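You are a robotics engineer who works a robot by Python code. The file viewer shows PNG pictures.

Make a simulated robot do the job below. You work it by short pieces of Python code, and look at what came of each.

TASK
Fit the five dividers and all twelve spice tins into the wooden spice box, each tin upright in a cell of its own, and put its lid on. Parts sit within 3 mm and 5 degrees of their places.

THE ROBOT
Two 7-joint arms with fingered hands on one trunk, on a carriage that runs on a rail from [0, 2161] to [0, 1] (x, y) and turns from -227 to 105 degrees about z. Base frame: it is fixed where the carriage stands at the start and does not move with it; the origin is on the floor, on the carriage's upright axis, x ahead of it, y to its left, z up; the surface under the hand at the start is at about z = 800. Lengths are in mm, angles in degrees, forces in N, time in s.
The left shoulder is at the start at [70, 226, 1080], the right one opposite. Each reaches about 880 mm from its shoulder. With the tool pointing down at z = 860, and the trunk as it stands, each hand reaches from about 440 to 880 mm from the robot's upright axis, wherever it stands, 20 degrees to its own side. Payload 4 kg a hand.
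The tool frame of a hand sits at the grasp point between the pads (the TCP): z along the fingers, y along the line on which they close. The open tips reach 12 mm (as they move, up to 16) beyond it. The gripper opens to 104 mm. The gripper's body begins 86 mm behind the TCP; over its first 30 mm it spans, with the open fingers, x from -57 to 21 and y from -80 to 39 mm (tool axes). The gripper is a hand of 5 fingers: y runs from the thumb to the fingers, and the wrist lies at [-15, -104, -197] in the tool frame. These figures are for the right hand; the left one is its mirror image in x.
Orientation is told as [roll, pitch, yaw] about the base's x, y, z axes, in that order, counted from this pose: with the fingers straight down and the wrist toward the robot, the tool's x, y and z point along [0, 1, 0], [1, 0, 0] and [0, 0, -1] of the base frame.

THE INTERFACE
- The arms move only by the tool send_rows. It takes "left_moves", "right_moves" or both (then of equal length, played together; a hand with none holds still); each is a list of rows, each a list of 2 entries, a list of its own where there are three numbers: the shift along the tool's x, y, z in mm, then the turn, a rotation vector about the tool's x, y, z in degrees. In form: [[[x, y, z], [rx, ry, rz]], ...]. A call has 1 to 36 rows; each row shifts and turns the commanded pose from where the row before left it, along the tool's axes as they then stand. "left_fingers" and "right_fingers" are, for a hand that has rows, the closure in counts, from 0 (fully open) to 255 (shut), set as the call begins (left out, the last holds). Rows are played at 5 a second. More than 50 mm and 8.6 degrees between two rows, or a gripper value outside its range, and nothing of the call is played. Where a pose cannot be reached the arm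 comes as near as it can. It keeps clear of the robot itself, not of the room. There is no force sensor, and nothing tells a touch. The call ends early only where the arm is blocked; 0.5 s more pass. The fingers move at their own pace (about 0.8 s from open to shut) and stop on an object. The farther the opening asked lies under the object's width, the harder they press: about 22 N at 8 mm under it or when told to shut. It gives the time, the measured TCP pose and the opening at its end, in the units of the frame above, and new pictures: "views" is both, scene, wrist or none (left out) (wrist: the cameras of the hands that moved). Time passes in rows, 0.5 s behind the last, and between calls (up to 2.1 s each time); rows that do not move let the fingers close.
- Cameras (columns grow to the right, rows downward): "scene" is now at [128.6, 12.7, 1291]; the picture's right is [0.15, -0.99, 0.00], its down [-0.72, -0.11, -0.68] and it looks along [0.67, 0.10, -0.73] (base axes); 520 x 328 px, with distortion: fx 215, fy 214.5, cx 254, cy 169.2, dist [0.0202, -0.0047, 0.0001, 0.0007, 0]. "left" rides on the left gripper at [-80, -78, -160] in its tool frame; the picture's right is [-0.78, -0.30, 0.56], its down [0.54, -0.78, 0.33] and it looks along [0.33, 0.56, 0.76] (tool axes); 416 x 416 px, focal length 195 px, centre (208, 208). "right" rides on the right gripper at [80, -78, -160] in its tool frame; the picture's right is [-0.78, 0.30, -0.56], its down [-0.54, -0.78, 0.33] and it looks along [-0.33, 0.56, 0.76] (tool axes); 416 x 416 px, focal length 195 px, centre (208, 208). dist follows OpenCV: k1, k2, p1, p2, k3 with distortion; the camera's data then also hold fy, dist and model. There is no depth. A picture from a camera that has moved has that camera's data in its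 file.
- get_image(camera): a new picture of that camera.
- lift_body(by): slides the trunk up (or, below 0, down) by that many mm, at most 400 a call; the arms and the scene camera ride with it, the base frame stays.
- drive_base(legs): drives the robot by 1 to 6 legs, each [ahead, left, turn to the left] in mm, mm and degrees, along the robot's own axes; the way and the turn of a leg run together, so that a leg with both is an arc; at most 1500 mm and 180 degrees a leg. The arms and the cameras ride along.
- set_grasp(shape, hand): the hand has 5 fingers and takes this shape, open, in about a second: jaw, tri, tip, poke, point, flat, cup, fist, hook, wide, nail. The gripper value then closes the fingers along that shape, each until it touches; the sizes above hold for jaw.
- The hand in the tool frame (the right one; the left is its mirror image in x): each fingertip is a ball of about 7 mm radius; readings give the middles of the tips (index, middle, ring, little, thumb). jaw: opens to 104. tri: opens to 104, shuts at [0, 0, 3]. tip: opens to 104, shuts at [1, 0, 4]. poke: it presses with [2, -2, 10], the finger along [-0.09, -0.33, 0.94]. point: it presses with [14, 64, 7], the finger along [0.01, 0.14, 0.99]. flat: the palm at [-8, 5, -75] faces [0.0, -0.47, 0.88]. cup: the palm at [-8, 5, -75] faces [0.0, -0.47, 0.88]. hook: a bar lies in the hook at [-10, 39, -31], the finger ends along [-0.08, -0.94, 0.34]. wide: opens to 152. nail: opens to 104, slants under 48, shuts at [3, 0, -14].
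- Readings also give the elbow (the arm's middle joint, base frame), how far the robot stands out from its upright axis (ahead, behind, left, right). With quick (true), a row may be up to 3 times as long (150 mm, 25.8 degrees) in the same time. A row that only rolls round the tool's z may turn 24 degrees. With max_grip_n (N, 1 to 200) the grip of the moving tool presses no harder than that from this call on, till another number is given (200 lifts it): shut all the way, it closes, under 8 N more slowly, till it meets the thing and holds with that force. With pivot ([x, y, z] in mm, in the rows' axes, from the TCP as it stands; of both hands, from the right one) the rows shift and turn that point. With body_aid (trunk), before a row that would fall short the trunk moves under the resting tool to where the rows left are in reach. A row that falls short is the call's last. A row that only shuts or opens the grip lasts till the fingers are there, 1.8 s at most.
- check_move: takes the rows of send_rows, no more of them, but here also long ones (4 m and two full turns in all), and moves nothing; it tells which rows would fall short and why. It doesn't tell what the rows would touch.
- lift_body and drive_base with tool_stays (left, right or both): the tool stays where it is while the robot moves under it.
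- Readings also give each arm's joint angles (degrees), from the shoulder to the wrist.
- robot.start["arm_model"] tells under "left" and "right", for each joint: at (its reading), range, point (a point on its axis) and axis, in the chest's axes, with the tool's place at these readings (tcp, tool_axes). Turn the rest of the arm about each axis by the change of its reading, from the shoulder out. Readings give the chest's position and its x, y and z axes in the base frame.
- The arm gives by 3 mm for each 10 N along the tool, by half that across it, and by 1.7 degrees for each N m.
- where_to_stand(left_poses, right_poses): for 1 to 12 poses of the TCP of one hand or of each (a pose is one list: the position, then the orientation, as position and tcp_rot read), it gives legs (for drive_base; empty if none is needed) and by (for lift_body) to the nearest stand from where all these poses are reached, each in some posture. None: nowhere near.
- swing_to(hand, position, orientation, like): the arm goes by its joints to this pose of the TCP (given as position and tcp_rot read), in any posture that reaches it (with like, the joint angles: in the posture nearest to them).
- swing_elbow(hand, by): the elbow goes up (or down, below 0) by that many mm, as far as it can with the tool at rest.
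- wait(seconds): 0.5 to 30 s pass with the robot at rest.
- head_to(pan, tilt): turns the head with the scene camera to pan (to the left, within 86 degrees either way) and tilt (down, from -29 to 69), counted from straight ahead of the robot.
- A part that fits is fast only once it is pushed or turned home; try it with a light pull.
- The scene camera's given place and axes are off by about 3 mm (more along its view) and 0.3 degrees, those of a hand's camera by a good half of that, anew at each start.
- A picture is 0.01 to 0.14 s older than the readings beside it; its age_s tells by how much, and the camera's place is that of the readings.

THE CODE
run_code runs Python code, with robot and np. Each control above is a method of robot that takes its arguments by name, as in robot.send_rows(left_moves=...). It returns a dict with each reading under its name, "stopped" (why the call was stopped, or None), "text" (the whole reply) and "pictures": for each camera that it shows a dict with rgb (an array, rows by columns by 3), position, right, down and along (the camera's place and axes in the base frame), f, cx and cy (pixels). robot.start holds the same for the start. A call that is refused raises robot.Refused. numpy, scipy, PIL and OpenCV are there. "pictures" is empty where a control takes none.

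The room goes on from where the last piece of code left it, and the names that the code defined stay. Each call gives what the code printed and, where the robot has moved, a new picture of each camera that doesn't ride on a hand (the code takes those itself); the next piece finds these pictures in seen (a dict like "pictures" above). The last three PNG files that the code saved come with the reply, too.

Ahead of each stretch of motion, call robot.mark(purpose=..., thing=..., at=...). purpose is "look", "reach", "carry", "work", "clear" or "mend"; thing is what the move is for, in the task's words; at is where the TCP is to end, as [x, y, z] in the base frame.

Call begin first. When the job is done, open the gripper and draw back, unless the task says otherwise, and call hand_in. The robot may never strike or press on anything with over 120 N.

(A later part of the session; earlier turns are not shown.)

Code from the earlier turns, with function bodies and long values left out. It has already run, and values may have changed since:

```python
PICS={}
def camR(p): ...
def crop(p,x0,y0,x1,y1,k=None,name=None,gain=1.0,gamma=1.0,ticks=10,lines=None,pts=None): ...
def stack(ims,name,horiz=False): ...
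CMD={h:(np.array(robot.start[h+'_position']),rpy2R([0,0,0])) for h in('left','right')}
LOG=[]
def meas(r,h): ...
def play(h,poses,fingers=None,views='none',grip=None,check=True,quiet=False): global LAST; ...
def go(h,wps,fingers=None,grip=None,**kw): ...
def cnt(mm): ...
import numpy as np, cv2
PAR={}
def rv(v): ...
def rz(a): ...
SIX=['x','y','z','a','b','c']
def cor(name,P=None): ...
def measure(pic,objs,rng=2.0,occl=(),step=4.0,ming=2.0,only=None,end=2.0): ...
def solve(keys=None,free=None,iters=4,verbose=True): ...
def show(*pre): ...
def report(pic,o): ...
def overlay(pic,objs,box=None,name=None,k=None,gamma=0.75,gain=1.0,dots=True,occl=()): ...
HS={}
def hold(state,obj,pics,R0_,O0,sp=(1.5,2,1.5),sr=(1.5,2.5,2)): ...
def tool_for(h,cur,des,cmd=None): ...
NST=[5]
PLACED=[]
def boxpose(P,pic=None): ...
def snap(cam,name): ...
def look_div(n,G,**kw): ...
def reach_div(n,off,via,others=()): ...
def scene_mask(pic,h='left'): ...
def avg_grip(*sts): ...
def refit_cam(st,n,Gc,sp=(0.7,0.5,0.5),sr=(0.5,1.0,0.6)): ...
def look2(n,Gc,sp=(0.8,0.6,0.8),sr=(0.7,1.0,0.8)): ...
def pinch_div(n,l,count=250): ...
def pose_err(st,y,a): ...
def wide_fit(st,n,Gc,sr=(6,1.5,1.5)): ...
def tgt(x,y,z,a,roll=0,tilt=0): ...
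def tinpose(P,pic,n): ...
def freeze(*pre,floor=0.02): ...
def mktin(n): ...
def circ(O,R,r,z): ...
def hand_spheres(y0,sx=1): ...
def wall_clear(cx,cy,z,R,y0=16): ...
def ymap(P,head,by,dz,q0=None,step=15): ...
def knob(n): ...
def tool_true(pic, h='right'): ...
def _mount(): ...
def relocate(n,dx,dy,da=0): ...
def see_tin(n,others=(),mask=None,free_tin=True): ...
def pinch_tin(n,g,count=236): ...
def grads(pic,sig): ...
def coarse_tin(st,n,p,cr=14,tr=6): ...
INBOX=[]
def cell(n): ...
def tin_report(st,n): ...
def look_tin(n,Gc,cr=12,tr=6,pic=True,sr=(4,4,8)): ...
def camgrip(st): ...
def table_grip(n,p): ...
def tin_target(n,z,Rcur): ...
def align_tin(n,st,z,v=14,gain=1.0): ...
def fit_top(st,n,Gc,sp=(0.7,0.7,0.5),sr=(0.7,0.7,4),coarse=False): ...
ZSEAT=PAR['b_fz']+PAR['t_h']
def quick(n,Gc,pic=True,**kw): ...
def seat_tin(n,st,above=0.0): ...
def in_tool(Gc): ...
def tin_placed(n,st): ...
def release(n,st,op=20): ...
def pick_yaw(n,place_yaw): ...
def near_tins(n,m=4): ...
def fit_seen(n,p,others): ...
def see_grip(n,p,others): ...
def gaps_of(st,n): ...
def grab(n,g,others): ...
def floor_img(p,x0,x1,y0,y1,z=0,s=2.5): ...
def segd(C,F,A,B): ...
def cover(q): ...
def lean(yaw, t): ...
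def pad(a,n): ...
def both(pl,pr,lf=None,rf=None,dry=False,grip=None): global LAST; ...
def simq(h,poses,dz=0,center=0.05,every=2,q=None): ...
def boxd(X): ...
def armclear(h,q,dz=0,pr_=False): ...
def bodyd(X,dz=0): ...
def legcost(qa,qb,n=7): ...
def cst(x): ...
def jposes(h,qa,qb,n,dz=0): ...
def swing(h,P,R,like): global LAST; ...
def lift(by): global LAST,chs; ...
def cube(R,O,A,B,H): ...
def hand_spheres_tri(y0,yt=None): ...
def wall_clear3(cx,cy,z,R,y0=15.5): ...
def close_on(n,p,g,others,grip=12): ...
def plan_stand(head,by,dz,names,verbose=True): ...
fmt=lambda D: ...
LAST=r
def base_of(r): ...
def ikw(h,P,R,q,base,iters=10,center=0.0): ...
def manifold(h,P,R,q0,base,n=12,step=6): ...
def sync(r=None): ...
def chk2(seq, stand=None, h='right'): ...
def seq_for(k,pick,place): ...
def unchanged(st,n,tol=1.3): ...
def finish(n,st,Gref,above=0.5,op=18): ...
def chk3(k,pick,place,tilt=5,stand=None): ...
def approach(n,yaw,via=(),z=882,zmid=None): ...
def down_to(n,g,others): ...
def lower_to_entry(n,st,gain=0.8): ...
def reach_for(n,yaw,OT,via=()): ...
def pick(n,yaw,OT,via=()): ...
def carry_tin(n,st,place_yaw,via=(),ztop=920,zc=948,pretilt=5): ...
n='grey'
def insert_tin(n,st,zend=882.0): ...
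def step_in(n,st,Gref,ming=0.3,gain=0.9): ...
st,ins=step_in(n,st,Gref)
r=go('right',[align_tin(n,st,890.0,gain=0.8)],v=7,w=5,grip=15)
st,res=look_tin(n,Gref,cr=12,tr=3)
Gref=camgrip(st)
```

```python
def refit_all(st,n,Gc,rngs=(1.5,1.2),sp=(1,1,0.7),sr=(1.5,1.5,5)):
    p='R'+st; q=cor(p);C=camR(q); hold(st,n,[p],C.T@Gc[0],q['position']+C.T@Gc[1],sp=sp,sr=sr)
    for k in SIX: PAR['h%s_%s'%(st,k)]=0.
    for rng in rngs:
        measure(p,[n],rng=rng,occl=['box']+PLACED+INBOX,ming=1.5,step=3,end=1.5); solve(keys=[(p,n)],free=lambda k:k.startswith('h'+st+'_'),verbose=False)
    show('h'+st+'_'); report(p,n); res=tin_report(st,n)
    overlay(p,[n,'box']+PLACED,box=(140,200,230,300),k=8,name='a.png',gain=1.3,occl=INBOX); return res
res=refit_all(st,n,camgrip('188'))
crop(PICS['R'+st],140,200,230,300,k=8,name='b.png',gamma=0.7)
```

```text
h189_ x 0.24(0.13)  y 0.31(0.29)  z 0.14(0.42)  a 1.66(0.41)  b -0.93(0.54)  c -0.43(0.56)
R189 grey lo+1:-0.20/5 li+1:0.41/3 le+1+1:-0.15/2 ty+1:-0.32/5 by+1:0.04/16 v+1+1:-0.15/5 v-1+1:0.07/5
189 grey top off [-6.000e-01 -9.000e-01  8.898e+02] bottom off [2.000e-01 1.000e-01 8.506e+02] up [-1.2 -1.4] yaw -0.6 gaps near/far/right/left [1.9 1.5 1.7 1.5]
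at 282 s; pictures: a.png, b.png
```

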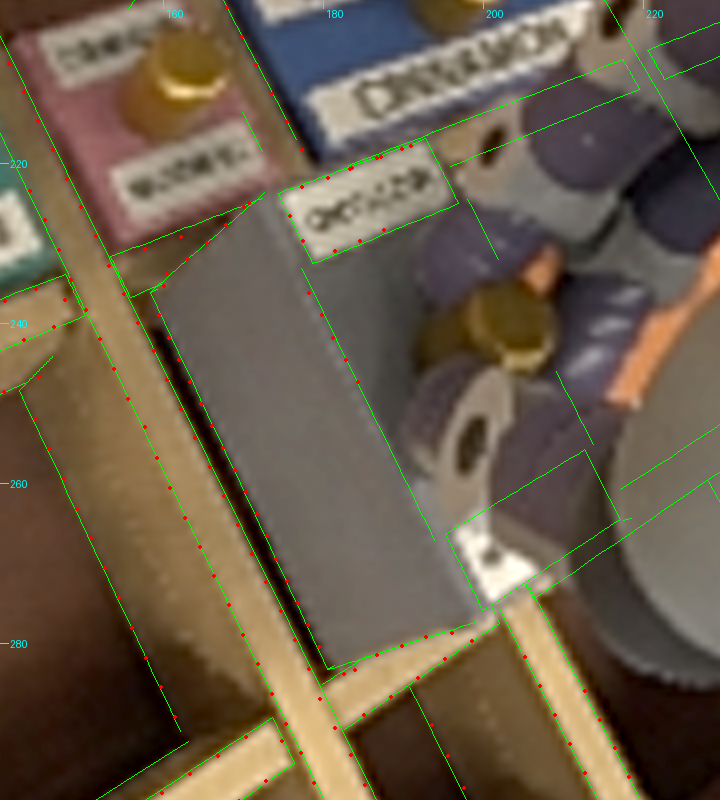

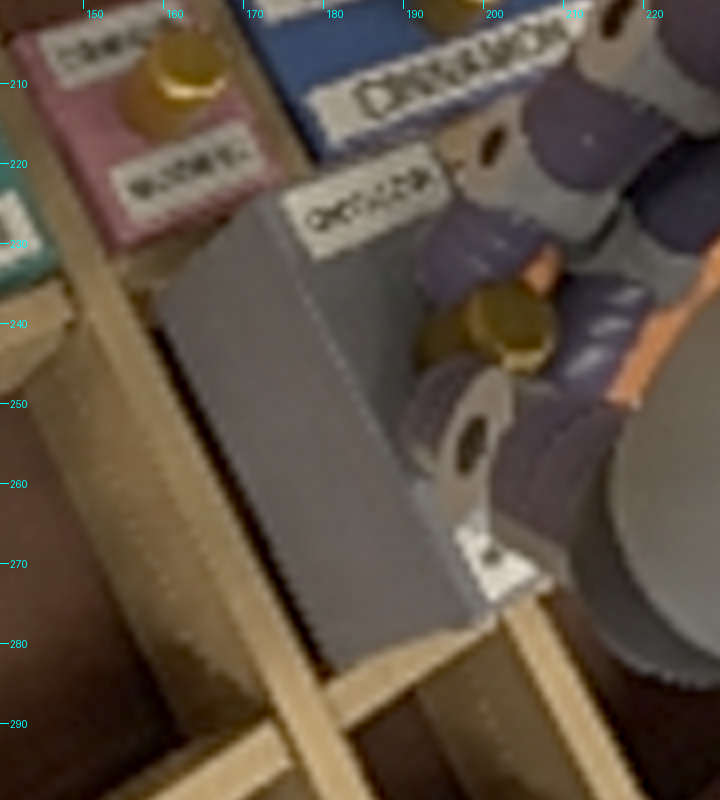

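```python
Gref=camgrip(st); st=insert_tin(n,st); print(LAST['right_fingertips']); unchanged(st,n)
```

```text
t 283.1 stopped None | right pos [492.5 199.5 894.7] rot [4.0, -5.0, -52.6] open 3.0 | meas-cmd [-0.6  0.2  0.5] [-0.13  0.16  0.12] | q [ 106.    2. -116.   95.  -93.  102.  -19.]
pic_R190_ x 1.89(0.27)  y 1.83(0.15)  z 0.38(0.12)  a -0.15(0.04)  b 0.21(0.06)  c -0.05(0.03)
h190_ x 0.09(0.15)  y -0.14(0.39)  z -0.06(0.46)  a 0.01(0.69)  b 0.22(0.66)  c -0.12(0.80)
R190 grey lo+1:-0.22/5 li+1:0.38/3 le+1+1:-0.01/2 ty+1:0.02/5
190 grey top off [3.000e-01 4.000e-01 8.813e+02] bottom off [  0.9   1.4 842.1] up [-0.9 -1.4] yaw -0.3 gaps near/far/right/left [2.7 0.9 3.1 0.4]
[[9.3, 9.6, 4.4], [-8.8, 3.6, 3.7], [-24.8, -4.4, -65.0], [-36.5, -4.6, -69.7], [1.1, -8.5, 2.0]]
unchanged True 15 0.2
at 283 s; pictures: scene, t1.png
```

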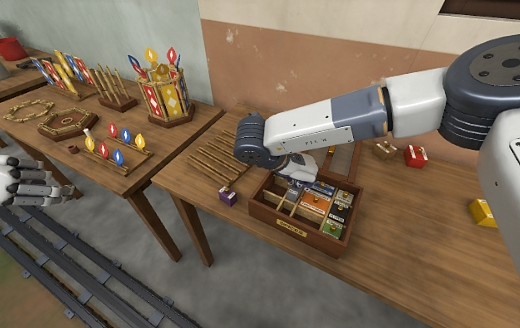

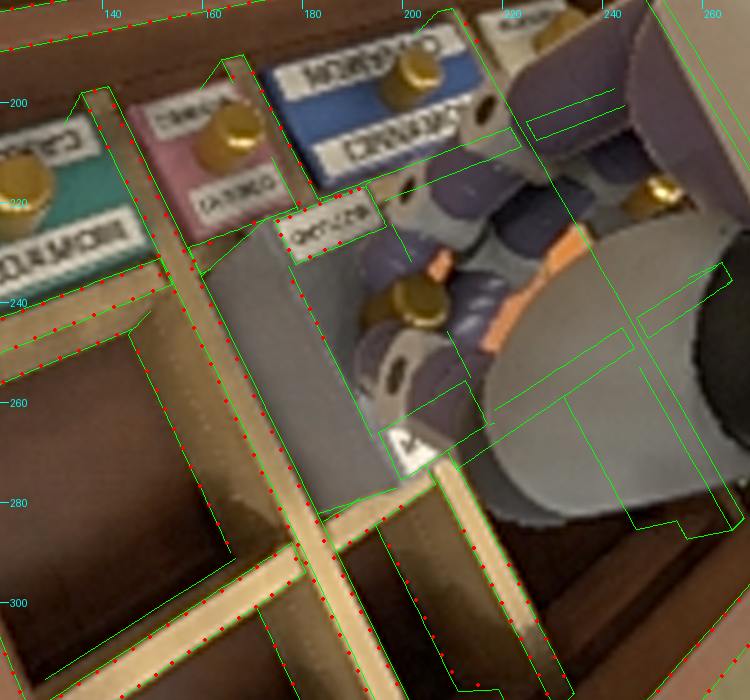

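```python
robot.mark(purpose='carry',thing='grey spice tin',at=[493.,200.,863.])
st,done=finish(n,st,Gref,above=0.0,op=18)
```

```text
t 284.6 stopped None | right pos [491.5 198.7 863.7] rot [4.1, -5.0, -52.6] open 2.5 | meas-cmd [-1.4 -0.3  0.7] [-0.07  0.08  0.13] | q [ 102.    1. -118.   94.  -96.  101.  -18.]
[[9.5, 8.9, 3.7], [-8.8, 3.6, 3.7], [-24.8, -4.4, -65.0], [-36.5, -4.6, -69.7], [1.1, -8.5, 2.0]]
pic_R191_ x 1.98(0.21)  y 2.19(0.10)  z 0.80(0.09)  a -0.24(0.03)  b 0.32(0.06)  c -0.06(0.03)
h191_ x 0.06(0.14)  y 0.74(0.39)  z -0.28(0.46)  a -0.23(0.69)  b -0.13(0.65)  c -3.31(0.80)
R191 grey lo+1:-0.22/5 li+1:0.31/3 le+1+1:-0.38/2 ty+1:-0.48/6
191 grey top off [2.000e-01 1.100e+00 8.512e+02] bottom off [  1.1   1.8 811.9] up [-1.3 -1. ] yaw -3.5 gaps near/far/right/left [ 2.1 -0.1  2.  -1.6]
unchanged True 16 0.37
t 286.2 stopped None | right pos [490.9 199.9 866. ] rot [4.3, -4.9, -52.7] open 20.1 | meas-cmd [-2.   0.9  3. ] [ 0.13 -0.02  0.05] | q [ 103.    2. -118.   94.  -96.  100.  -18.]
[[8.7, 15.6, 3.7], [-9.8, 16.8, 3.5], [-24.8, -7.4, -56.4], [-35.4, -7.7, -62.1], [0.2, -19.6, 3.0]]
at 286 s; pictures: scene, t2.png, a.png
```

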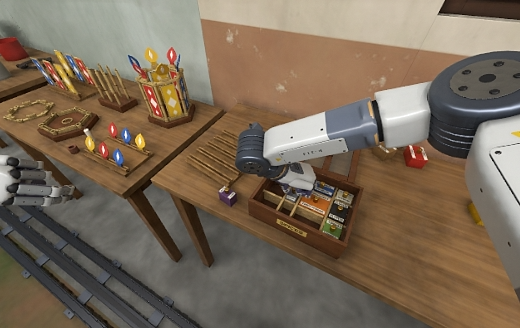

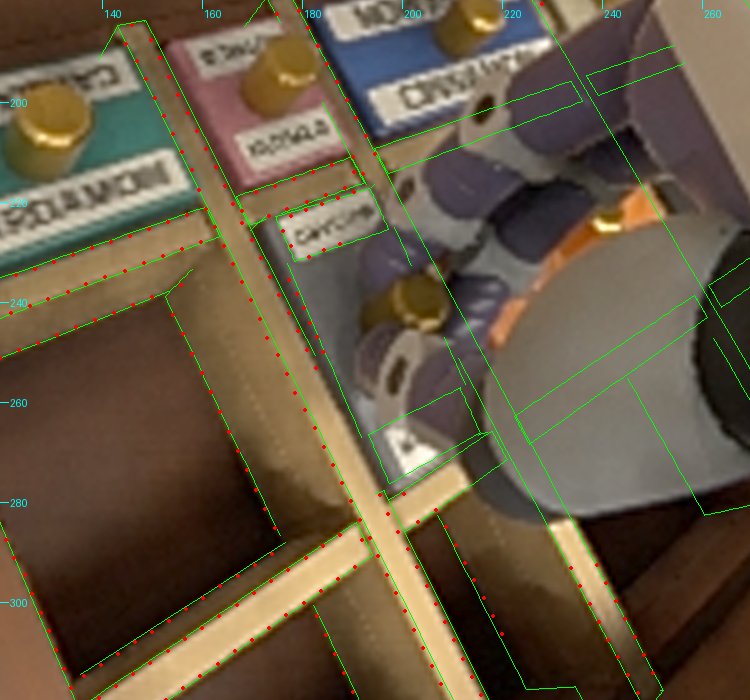

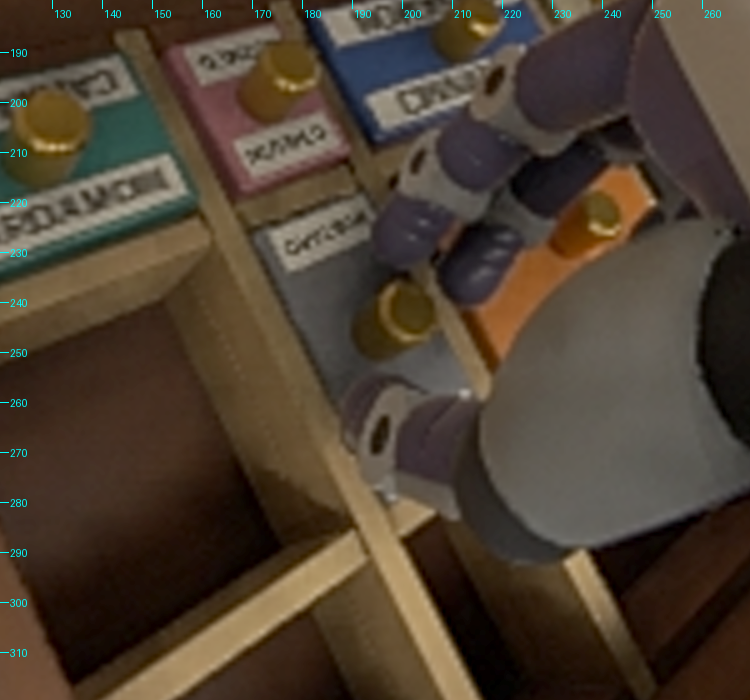

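```python
def pick(n,yaw,OT,via=(),grip=15):
    p,g,ok=reach_for(n,yaw,OT,via)
    if not ok: print('CHECK hover'); return None,p,g
    p,g,ok=down_to(n,g,OT)
    if not ok: print('CHECK down'); return None,p,g
    return close_on(n,p,g,OT,grip=grip),p,g
n='yellow'; yaw=pick_yaw(n,-25); print(yaw); OT=['red','brown']
st,p,g=pick(n,yaw,OT)
```

```text
-8.623693370942576
t 290.0 stopped None | right pos [ 702.2 -283.5  883.2] rot [0.1, -0.1, -8.7] open 18.0 | meas-cmd [-1.4 -0.5  1.2] [ 0.08 -0.11 -0.08] | q [ 112.   82. -123.   92. -116.   51. -130.]
R193 knob base in tool [-0.7  -0.2  44.66]
yellow_ x 703.01(0.29)  y -282.48(0.27)  a 15.18(0.29)  A 58.30(0.29)  B 52.30(0.32)
pic_R193_ x -0.12(0.33)  y -0.20(0.31)  z 0.22(0.30)  a 0.01(0.06)  b 0.03(0.06)  c -0.08(0.06)
R193 yellow lo+1:-0.12/7 li+1:0.06/8 le+1+1:-0.39/1 le+1-1:0.06/1 ty+1:-0.66/7 by+1:-0.13/11 v+1+1:0.23/2 lo-1:0.20/5 li-1:-0.90/4 le-1+1:0.51/1 ty-1:0.14/3
t 291.1 stopped None | right pos [ 702.  -283.7  853.3] rot [0.1, -0.2, -8.7] open 24.5 | meas-cmd [-0.5  0.1  1.7] [ 0.07 -0.21 -0.08] | q [ 108.   81. -124.   92. -118.   46. -127.]
R194 knob base in tool [ 0.18  0.8  13.69]
yellow_ x 702.49(0.30)  y -282.13(0.27)  a 15.02(0.38)  A 58.30(0.29)  B 52.30(0.32)
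pic_R194_ x 0.04(0.30)  y -0.37(0.30)  z 0.69(0.29)  a 0.07(0.06)  b -0.13(0.06)  c -0.09(0.06)
R194 yellow lo+1:-0.24/3 li+1:0.09/3 le+1+1:-0.04/1 ty+1:-1.16/8 by+1:-0.06/12 v+1+1:0.33/3 lo-1:0.19/2 li-1:-0.93/1 le-1+1:0.83/1 ty-1:0.22/2
there True 36
t 292.7 stopped None | right pos [ 701.8 -283.9  853.5] rot [0.1, -0.2, -8.7] open 3.0 | meas-cmd [-0.7 -0.1  1.9] [ 0.07 -0.21 -0.08] | q [ 108.   81. -124.   92. -118.   46. -127.]
[[10.2, 9.0, 4.9], [-8.8, 5.2, 2.2], [-24.5, -6.4, -60.2], [-34.9, -8.2, -65.7], [-0.4, -9.2, 3.9]]
h195_ x 2.03(0.14)  y -0.32(0.17)  z -0.06(0.28)  a -0.75(0.35)  b 1.54(0.47)  c 2.38(0.37)
in tool [array([ 1. ,  2.7, 12.8]), array([1.9, 1.4])]
at 293 s; pictures: scene, c.png, b.png, a.png
```

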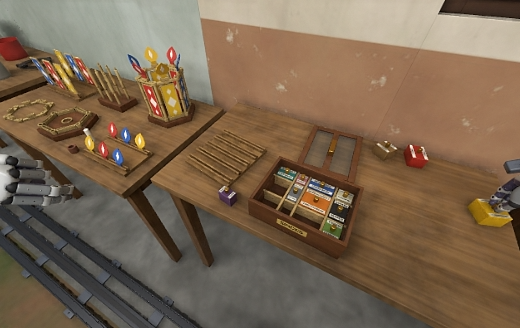

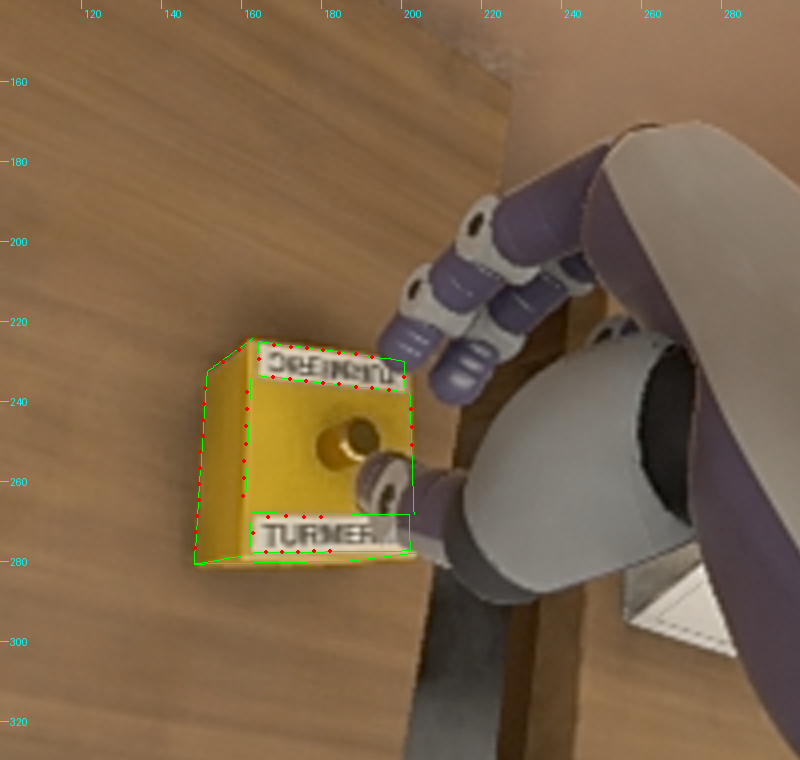

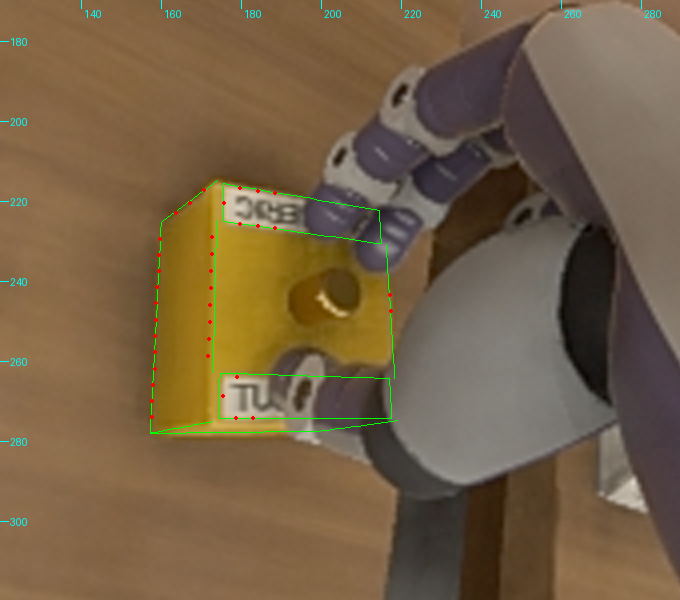

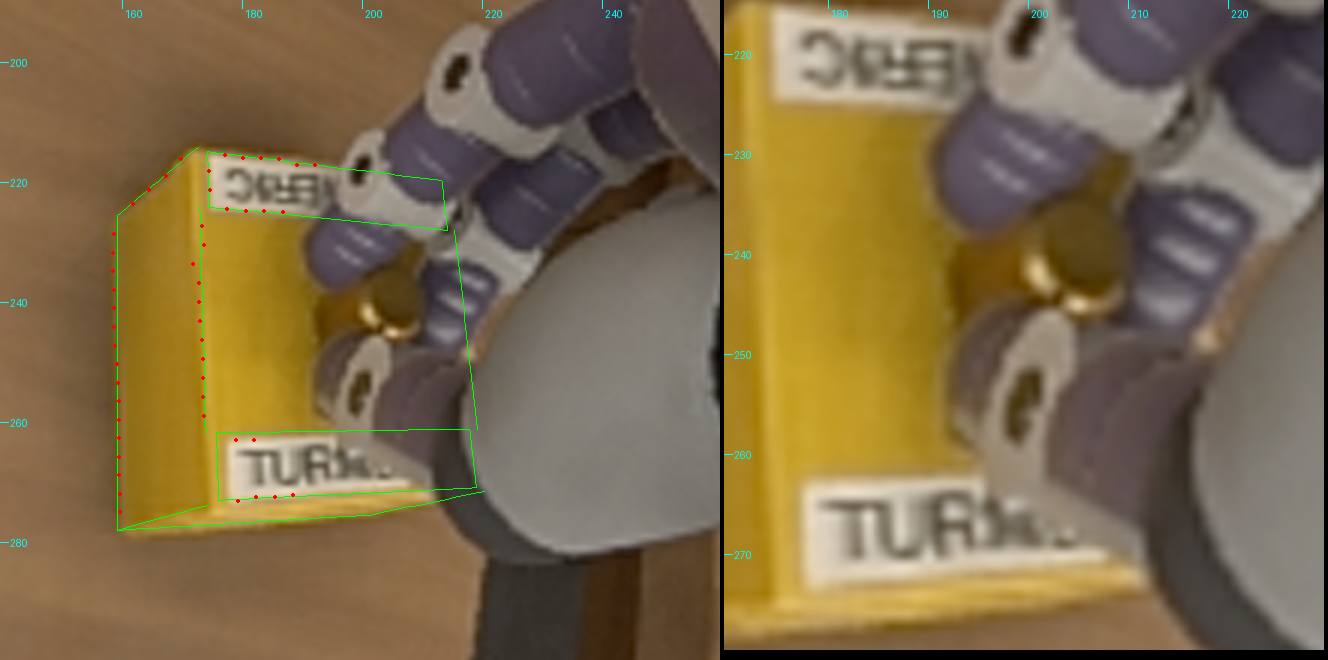

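```python
Gc=camgrip(st); r=carry_tin(n,st,-25,ztop=919); print(r['right_fingertips'],r['right_elbow'])
st,res=look_tin(n,Gc,tr=9); Gref=camgrip(st); print(in_tool(Gref))
```

```text
place pose [493.4 251.5 932. ] [  0.   -5.  -27.6] turn -19
t 297.4 stopped None | right pos [490.9 250.4 932.4] rot [0.1, -5.1, -27.2] open 0.1 | meas-cmd [-2.5 -1.1  0.4] [ 0.04 -0.13  0.38] | q [ 106.    2. -109.   95. -104.  102.  -43.]
[[11.9, 8.9, 4.5], [-8.5, 4.7, 2.8], [-25.5, -4.2, -66.1], [-36.6, -5.4, -71.1], [-2.1, -3.1, 1.3]] [446.7, -6.1, 1220.1]
coarse [40.  -6.   9.  12.  -1.5  1.5]
h196_ x -3.50(0.35)  y -1.66(0.39)  z -0.17(0.79)  a -2.91(0.76)  b 4.55(0.99)  c 13.39(0.84)
pic_R196_ x 1.24(0.39)  y 1.80(0.23)  z 1.04(0.26)  a 0.03(0.06)  b 0.13(0.08)  c -0.13(0.04)
R196 yellow lo+1:-0.09/6 li+1:0.09/3 le+1+1:-0.50/1 ty+1:-0.32/5 by+1:0.13/12 v+1+1:0.07/4 lo-1:-0.21/2 li-1:1.77/1
196 yellow top off [-5.100e+00 -4.000e-01  9.197e+02] bottom off [ -6.2  -4.7 880.7] up [1.6 6.3] yaw 13.4 gaps near/far/right/left [-9.7  2.7 -8.6  0.8]
(array([-2.03757183,  0.28132863, 12.80042199]), array([6.78179795, 3.67343495]))
at 297 s; pictures: scene, t1.png
```

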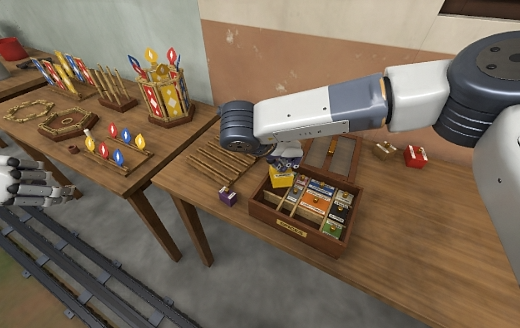

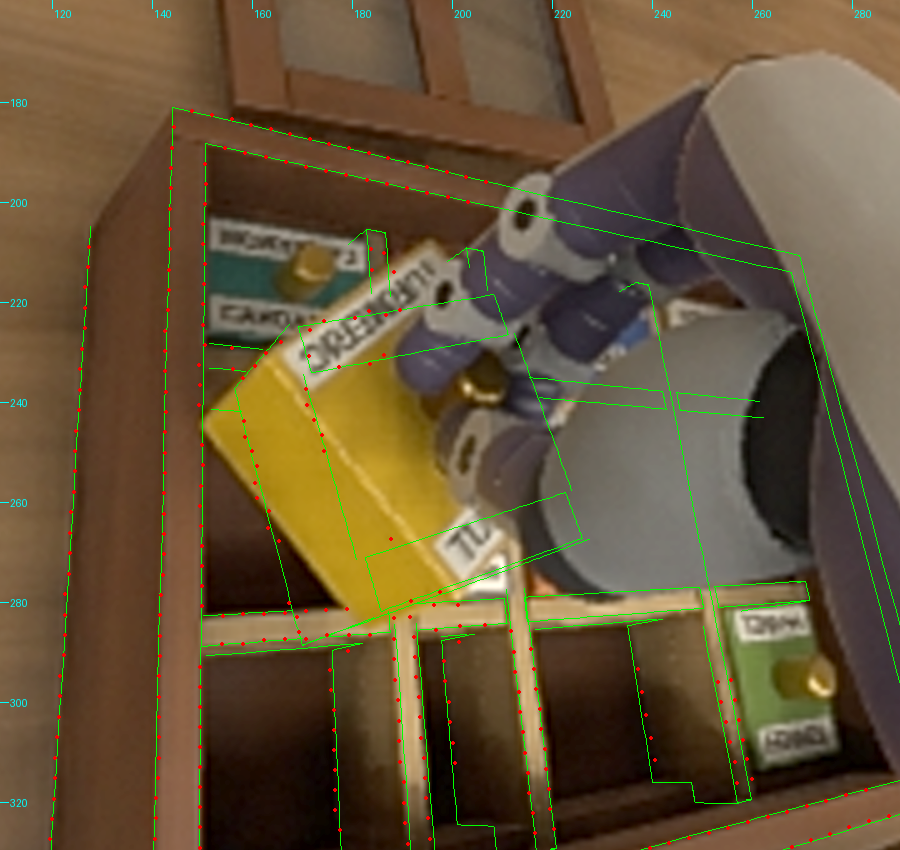

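```python
G0=(Gc[0],Gc[1])
# start from the grip turned about the tin's axis
G1=(Gc[0]@rz(34),Gc[1])
st,res=look_tin(n,G1,cr=10,tr=9); Gref=camgrip(st); print(in_tool(Gref))
crop(PICS['R'+st],170,205,245,280,k=11,name='a.png',gamma=0.7)
```

```text
coarse [67.2 -3.   3.   4.  -1.5 -1.5]
h197_ x 1.99(0.10)  y -2.30(0.30)  z -1.26(0.62)  a 0.69(0.36)  b 4.78(0.41)  c 3.24(0.32)
pic_R197_ x 1.19(0.39)  y 1.78(0.23)  z 1.04(0.26)  a 0.04(0.06)  b 0.13(0.08)  c -0.14(0.04)
R197 yellow lo+1:-0.34/12 li+1:0.20/8 le+1+1:0.02/2 ty+1:0.31/9 by+1:0.01/16 v+1+1:0.03/4 v-1+1:-0.38/4
197 yellow top off [1.400e+00 4.000e-01 9.188e+02] bottom off [ 2.000e-01 -3.000e+00  8.797e+02] up [1.7 5.1] yaw 37.3 gaps near/far/right/left [ -7.8  -8.2 -13.3  -7.2]
(array([ 1.52253321,  5.66524437, 14.14167469]), array([5.7639452 , 4.29959318]))
at 297 s; pictures: t2.png, a.png
```

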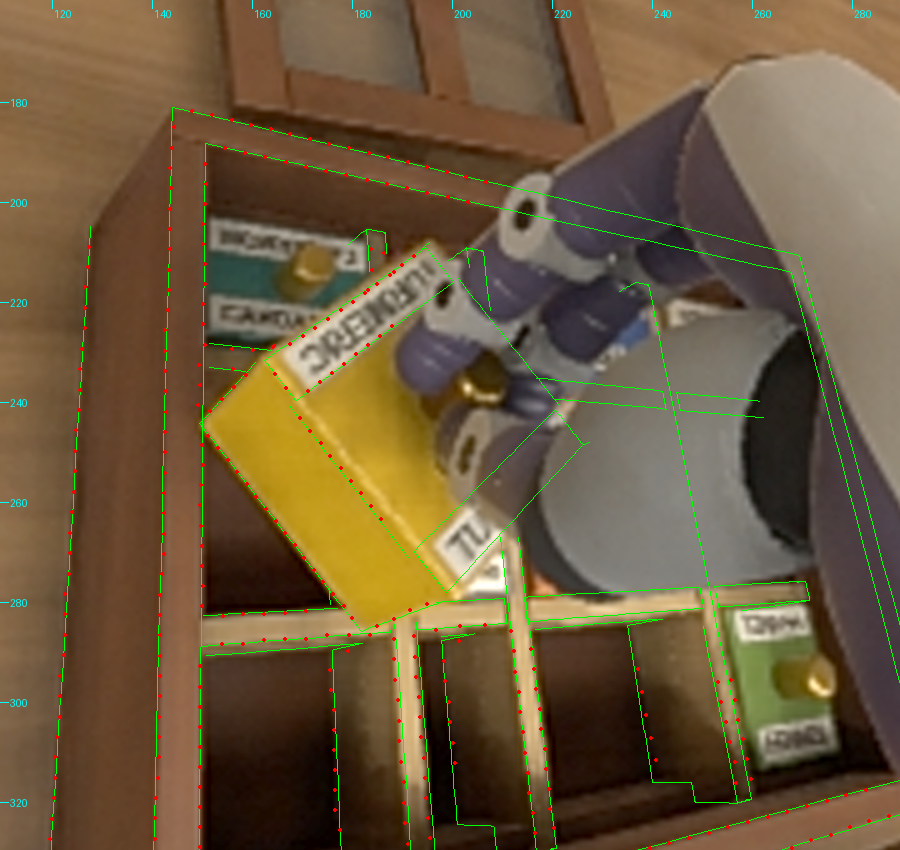

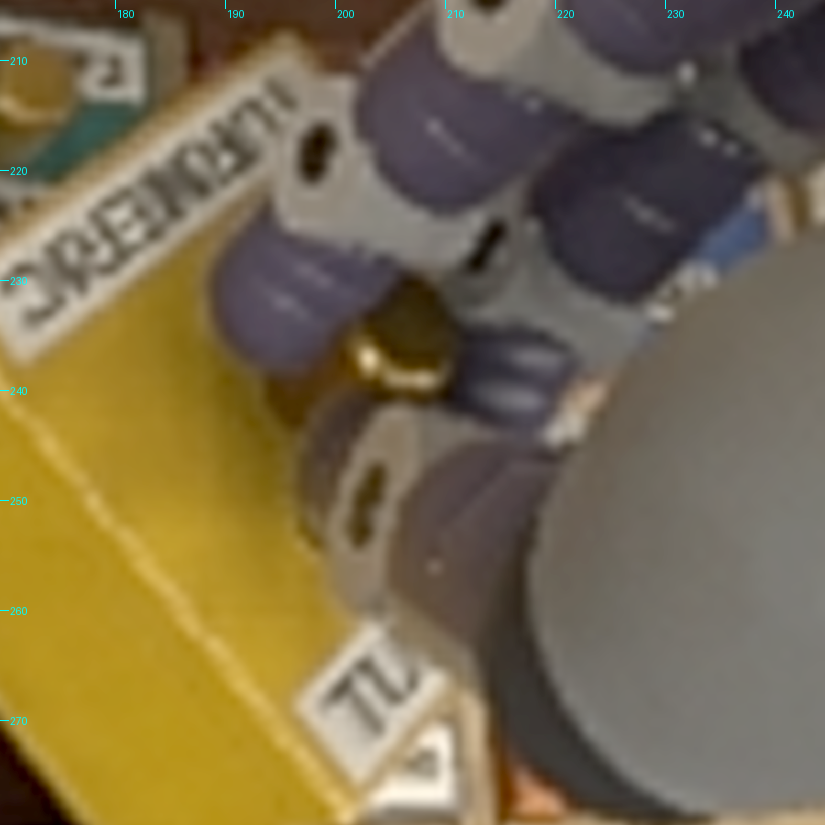

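```python
r=go('right',[align_tin(n,st,917,gain=0.85)],v=7,w=6); print(r['right_fingertips'])
st,res=look_tin(n,Gref,cr=12,tr=6); Gref=camgrip(st); print(in_tool(Gref))
```

```text
t 299.5 stopped None | right pos [492.  253.8 930.9] rot [4.6, -4.9, -65.2] open 0.1 | meas-cmd [-0.8  0.2  0.8] [-0.23 -0.09  0.2 ] | q [  99.   -6. -105.   76.  -93.  116.  -17.]
[[11.9, 8.9, 4.5], [-8.5, 4.7, 2.8], [-25.5, -4.2, -66.1], [-36.6, -5.4, -71.1], [-2.1, -3.1, 1.3]]
coarse [69.8  3.   0.   0.   1.5 -1.5]
h198_ x 0.07(0.10)  y -1.70(0.29)  z 0.92(0.57)  a 4.95(0.38)  b 2.43(0.45)  c -0.54(0.34)
pic_R198_ x 1.29(0.44)  y 2.53(0.19)  z 1.01(0.22)  a -0.12(0.05)  b -0.03(0.09)  c -0.13(0.04)
R198 yellow lo+1:-0.26/11 li+1:0.22/7 le+1+1:-0.77/2 ty+1:-0.02/7 by+1:-0.01/16 v+1+1:-0.09/5 v-1+1:0.22/5
198 yellow top off [  1.2  -2.1 917.9] bottom off [-8.000e-01  7.000e-01  8.788e+02] up [ 2.9 -4.1] yaw -0.6 gaps near/far/right/left [0.7 2.3 2.4 1. ]
(array([ 0.91115988,  7.28542954, 13.27231489]), array([5.62808935, 9.76934465]))
at 300 s; pictures: scene, t0.png
```

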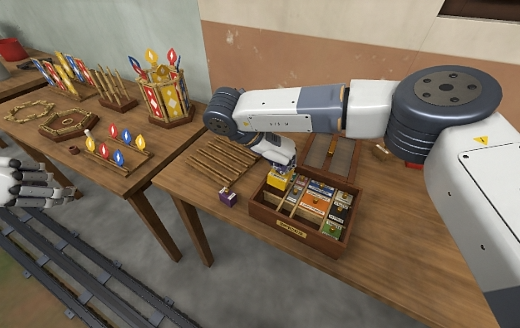

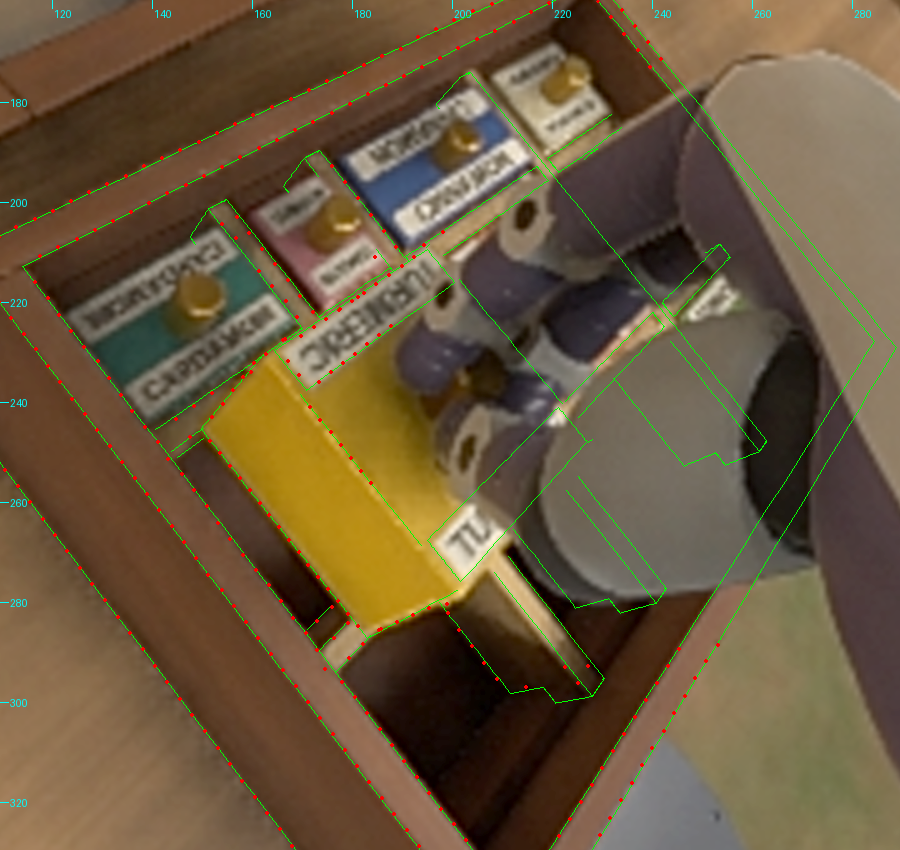

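```python
r=lower_to_entry(n,st,0.5); print(r['right_fingertips'],r['right_elbow'])
st=quick(n,Gref); unchanged(st,n)
res=refit_all(st,n,Gref,rngs=(1.2,1.0),sp=(0.7,0.7,0.5),sr=(0.7,0.7,4))
```

```text
t 300.7 stopped None | right pos [490.  255.3 902.7] rot [5.2, -7.0, -64.4] open 0.1 | meas-cmd [-2.1  0.3  0.4] [ 0.17 -0.1   0.33] | q [  97.   -8. -108.   75.  -95.  115.  -16.]
[[11.9, 8.9, 4.5], [-8.5, 4.7, 2.8], [-25.5, -4.2, -66.1], [-36.6, -5.4, -71.1], [-2.1, -3.1, 1.3]] [433.9, 46.8, 1169.3]
pic_R199_ x 0.87(0.41)  y 1.53(0.16)  z 0.34(0.20)  a -0.02(0.05)  b -0.00(0.09)  c -0.04(0.04)
h199_ x 0.11(0.11)  y -0.36(0.37)  z 0.09(0.45)  a -0.03(0.68)  b -0.44(0.62)  c -0.39(0.41)
R199 yellow lo+1:-0.02/11 li+1:0.10/7 le+1+1:-0.25/2 ty+1:-0.26/7
199 yellow top off [-2.000e-01 -1.200e+00  8.905e+02] bottom off [-9.000e-01  3.000e-01  8.513e+02] up [ 1.  -2.3] yaw -0.3 gaps near/far/right/left [0.8 2.6 2.2 1.5]
unchanged True 27 0.26
h199_ x 0.11(0.11)  y -0.58(0.25)  z -0.05(0.39)  a -0.41(0.57)  b -0.17(0.44)  c -0.10(0.36)
R199 yellow lo+1:-0.17/11 li+1:0.17/7 le+1+1:-0.39/2 ty+1:-0.22/7 v+1+1:0.10/4 v-1+1:-0.01/4
199 yellow top off [-2.000e-01 -1.400e+00  8.904e+02] bottom off [-1.100e+00 -1.000e-01  8.512e+02] up [ 1.2 -1.9] yaw -0.0 gaps near/far/right/left [0.8 2.9 1.8 2.1]
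at 301 s; pictures: scene, t1.png, a.png
```

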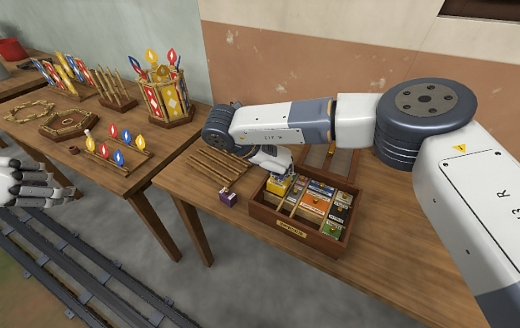

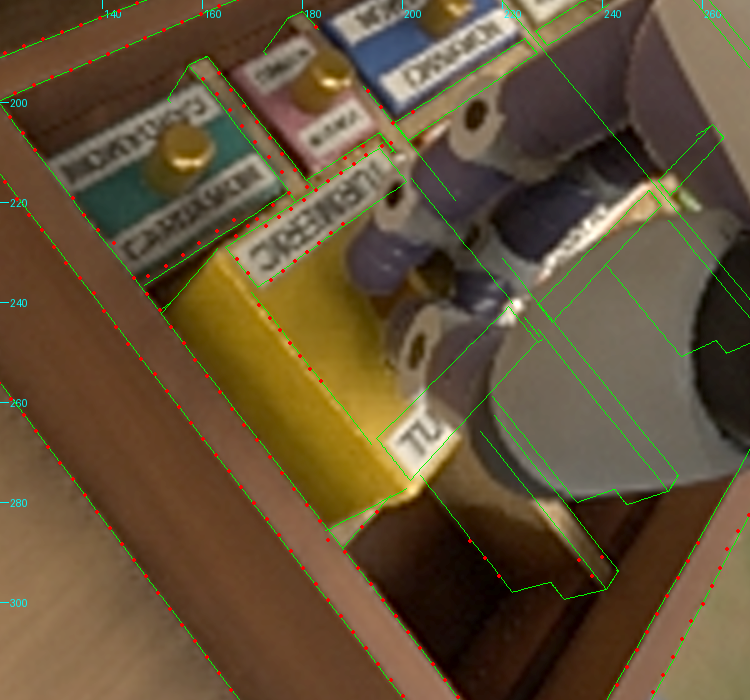

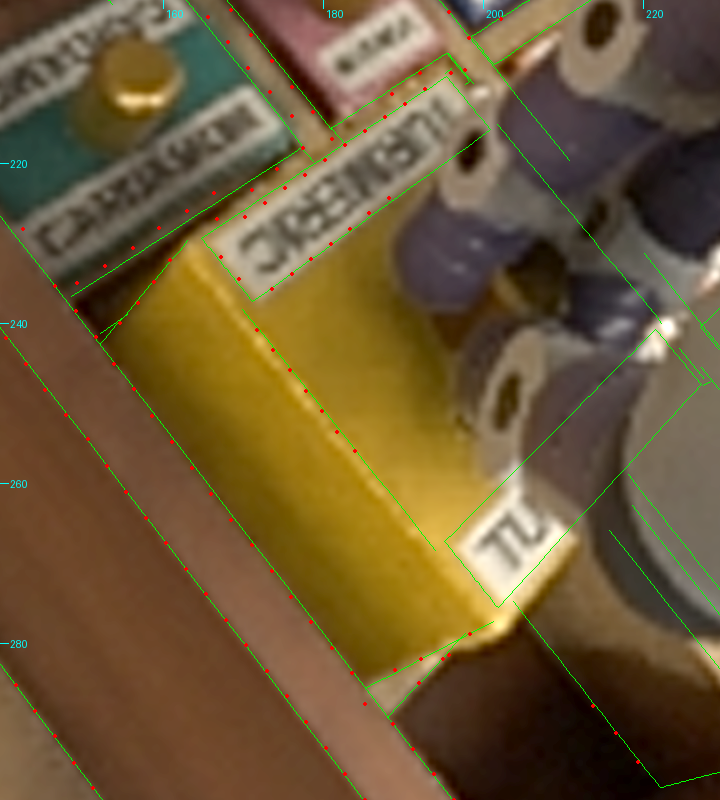

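```python
Gref=camgrip(st); st=insert_tin(n,st); print(LAST['right_fingertips']); unchanged(st,n)
for z in(866,869,872):
    Pc,Rc=CMD['right']; P,R=meas(LAST,'right'); Rb,Ob=boxpose(PAR); L=Rb.T@(tool_true('R'+st)[0]-Ob)
    print(z,[round(wall_clear3(L[0],L[1],z,Rb.T@R,y0),1) for y0 in(5,14,16)])
```

```text
t 302.0 stopped None | right pos [491.1 255.5 895.9] rot [5.2, -7.0, -64.4] open 0.1 | meas-cmd [-1.9  0.2  2. ] [ 0.17 -0.1   0.26] | q [  96.   -8. -108.   74.  -96.  115.  -17.]
pic_R200_ x 1.21(0.39)  y 1.96(0.14)  z 0.24(0.19)  a 0.03(0.05)  b 0.02(0.09)  c -0.14(0.04)
h200_ x 0.32(0.12)  y 0.31(0.37)  z -0.09(0.45)  a -0.14(0.68)  b -0.23(0.64)  c -2.68(0.43)
R200 yellow lo+1:0.06/11 li+1:0.06/7 le+1+1:-0.52/2 ty+1:-0.48/8
200 yellow top off [ 2.000e+00 -4.000e-01  8.819e+02] bottom off [1.200e+00 7.000e-01 8.427e+02] up [ 1.  -1.7] yaw -2.7 gaps near/far/right/left [ 1.9 -0.6  1.3 -0.1]
[[11.0, 6.5, 4.6], [-8.8, 2.7, 2.8], [-25.5, -4.2, -66.1], [-36.6, -5.4, -71.1], [-0.9, -2.5, 0.7]]
unchanged True 28 0.36
866 [np.float64(4.3), np.float64(-2.7), np.float64(-4.5)]
869 [np.float64(5.9), np.float64(-1.3), np.float64(-2.7)]
872 [np.float64(7.6), np.float64(0.4), np.float64(-1.2)]
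at 302 s; pictures: scene, t2.png
```

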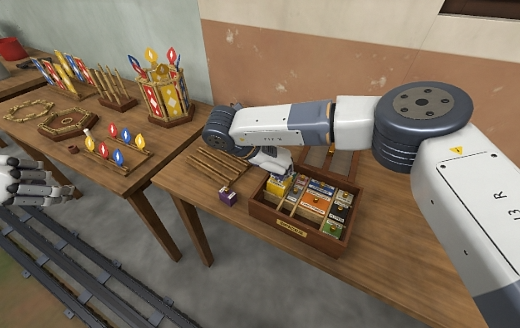

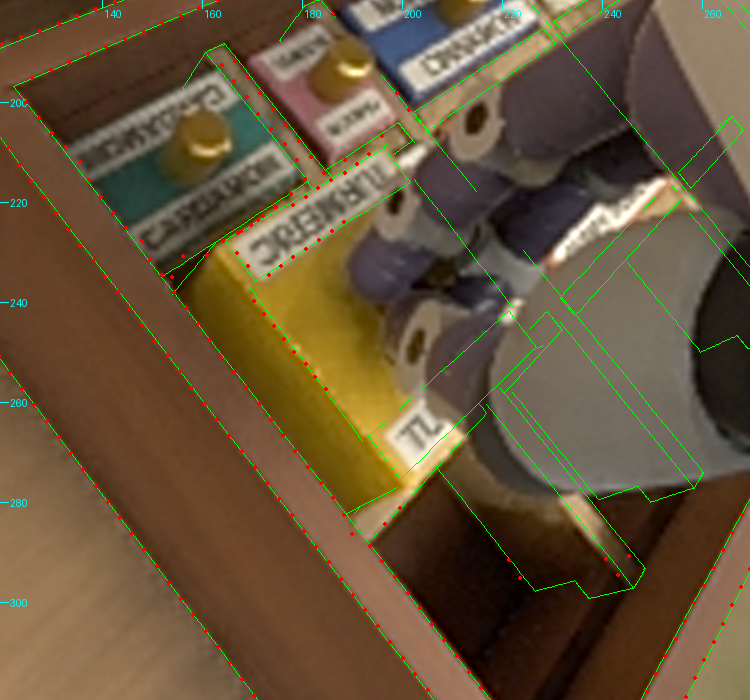

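```python
Gref=camgrip(st); Pc,Rc=CMD['right']
r=go('right',[(Pc+[-1.0,-0.3,-7],rz(1.5)@Rc)],v=4); print(r['right_fingertips'])
st=quick(n,Gref); unchanged(st,n)
```

```text
t 303.0 stopped None | right pos [489.5 255.3 887.3] rot [5.2, -6.9, -63.2] open 0.1 | meas-cmd [-2.5  0.3  0.4] [ 0.26 -0.05 -0.04] | q [  94.   -7. -107.   75.  -99.  116.  -17.]
[[11.0, 6.5, 4.6], [-8.8, 2.7, 2.8], [-25.5, -4.2, -66.1], [-36.6, -5.4, -71.1], [-0.9, -2.5, 0.7]]
pic_R201_ x 1.26(0.40)  y 1.79(0.13)  z 0.54(0.18)  a -0.09(0.04)  b 0.03(0.09)  c -0.10(0.04)
h201_ x 0.19(0.13)  y -0.07(0.36)  z 0.12(0.45)  a -0.03(0.68)  b -0.42(0.63)  c -0.86(0.43)
R201 yellow lo+1:0.11/11 li+1:-0.13/7 le+1+1:-0.35/2 ty+1:-0.41/8
201 yellow top off [ 4.000e-01 -7.000e-01  8.754e+02] bottom off [-0.000e+00  5.000e-01  8.362e+02] up [ 0.6 -1.7] yaw -2.4 gaps near/far/right/left [0.8 0.8 1.2 0.3]
unchanged True 28 0.35
at 303 s; pictures: scene, t0.png
```

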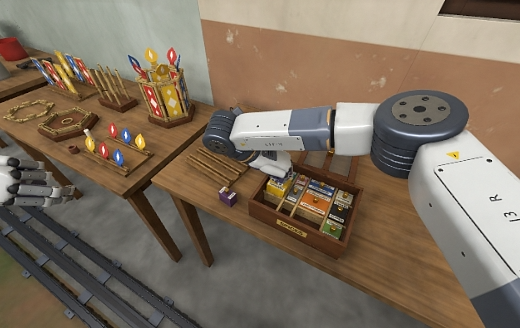

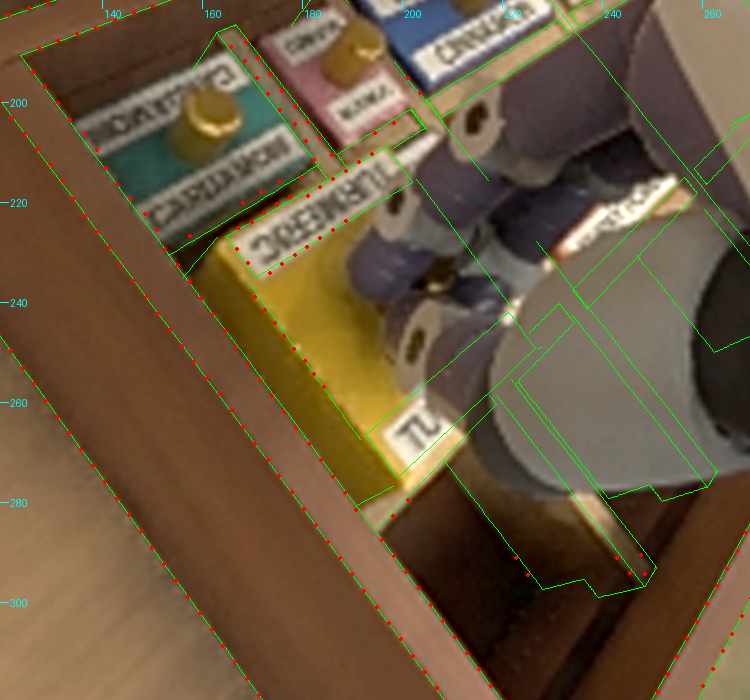

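```python
r=seat_tin(n,st,1.5); print(r['right_fingertips']); st=quick(n,Gref); ok=unchanged(st,n,2.0); z=HS[st](PAR)[1][2]
if ok and z<ZSEAT+4.5:
    tin_placed(n,st); Pc,Rc=CMD['right']
    robot.mark(purpose='clear',thing=n+' spice tin',at=[float(Pc[0]),float(Pc[1]),915.])
    u=Rc[:,1]*[1,1,0]; u/=np.linalg.norm(u)
    r=play('right',[(Pc+u*2.5+[0,0,1],Rc@rv([2,0,0])),(Pc+u*5+[0,0,2],Rc@rv([4,0,0]))],fingers=cnt(8)); print(r['right_fingertips'])
    r=play('right',[CMD['right']],fingers=cnt(16)); print(r['right_fingertips'])
    NST[0]+=1; p='R%d'%NST[0]; snap('right',p); crop(PICS[p],120,180,270,320,k=5,name='a.png',gamma=0.75)
```

```text
t 304.2 stopped None | right pos [489.2 256.  864.6] rot [5.2, -7.0, -63.2] open 0.1 | meas-cmd [-2.5  0.5  1.5] [ 0.17 -0.09 -0.04] | q [  92.   -7. -107.   74. -100.  115.  -17.]
[[11.0, 6.5, 4.6], [-8.8, 2.7, 2.8], [-25.5, -4.2, -66.1], [-36.6, -5.4, -71.1], [-0.9, -2.5, 0.7]]
pic_R202_ x 0.69(0.35)  y 1.40(0.16)  z -0.19(0.18)  a -0.08(0.06)  b 0.03(0.08)  c -0.09(0.04)
h202_ x 0.54(0.12)  y 0.01(0.70)  z 0.10(0.49)  a -0.00(0.70)  b -0.13(0.69)  c 1.38(0.44)
R202 yellow lo+1:0.08/10 li+1:-0.04/6
202 yellow top off [ 5.000e-01 -1.000e-01  8.511e+02] bottom off [  0.    1.1 811.8] up [ 0.8 -1.7] yaw -0.1 gaps near/far/right/left [1.8 1.8 3.  0.8]
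unchanged True 16 0.08
t 305.0 stopped None | right pos [491.9 252.2 864.9] rot [5.0, -3.1, -62.8] open 9.7 | meas-cmd [-2.   1.2 -0.2] [ 0.02  0.02 -0.01] | q [  92.   -4. -103.   78. -102.  114.  -17.]
[[8.3, 13.4, 4.0], [-9.5, 13.5, 3.3], [-25.0, -5.9, -58.4], [-35.7, -8.0, -63.3], [-0.7, -13.5, 2.8]]
t 305.7 stopped None | right pos [491.8 251.5 865.9] rot [5.0, -3.1, -62.8] open 15.4 | meas-cmd [-2.1  0.5  0.8] [ 0.02  0.02 -0.01] | q [  92.   -4. -103.   78. -102.  114.  -17.]
[[8.8, 15.9, 4.3], [-6.9, 14.7, 4.1], [-25.8, -6.6, -55.8], [-36.8, -7.7, -62.4], [0.1, -15.3, 2.6]]
at 306 s; pictures: scene, t1.png, a.png
```

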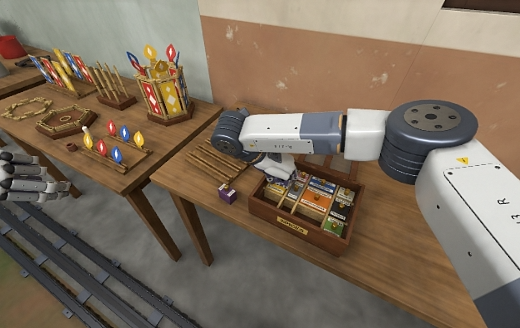

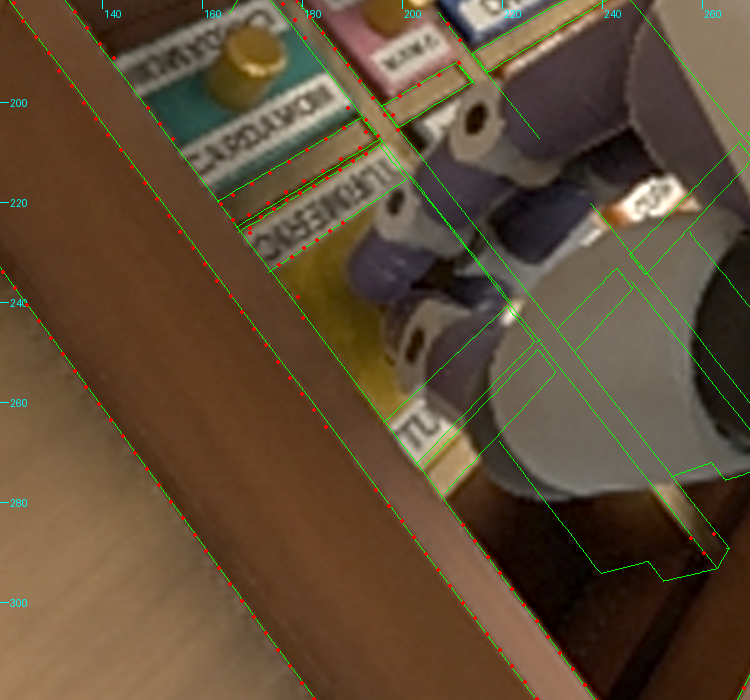

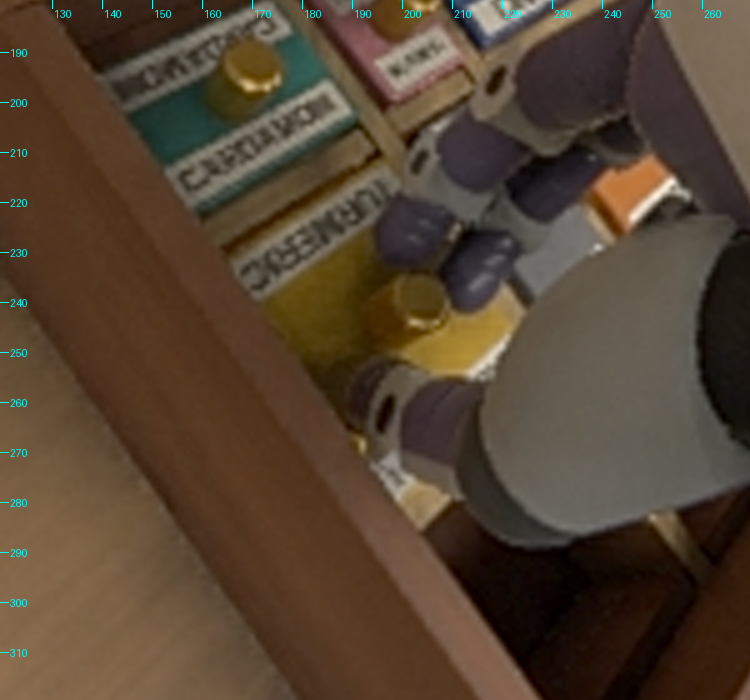

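```python
stack([crop(PICS['S121'],160,35,300,100,k=8,ticks=10,gain=1.0),crop(PICS['L121'],80,45,250,130,k=7,ticks=10),crop(PICS['R121'],280,70,416,230,k=5,ticks=10)],'a.png')
crop(PICS['R180'],0,60,330,260,k=4,ticks=20,name='b.png',gamma=0.8)
```

```text
at 306 s; pictures: a.png, b.png
```

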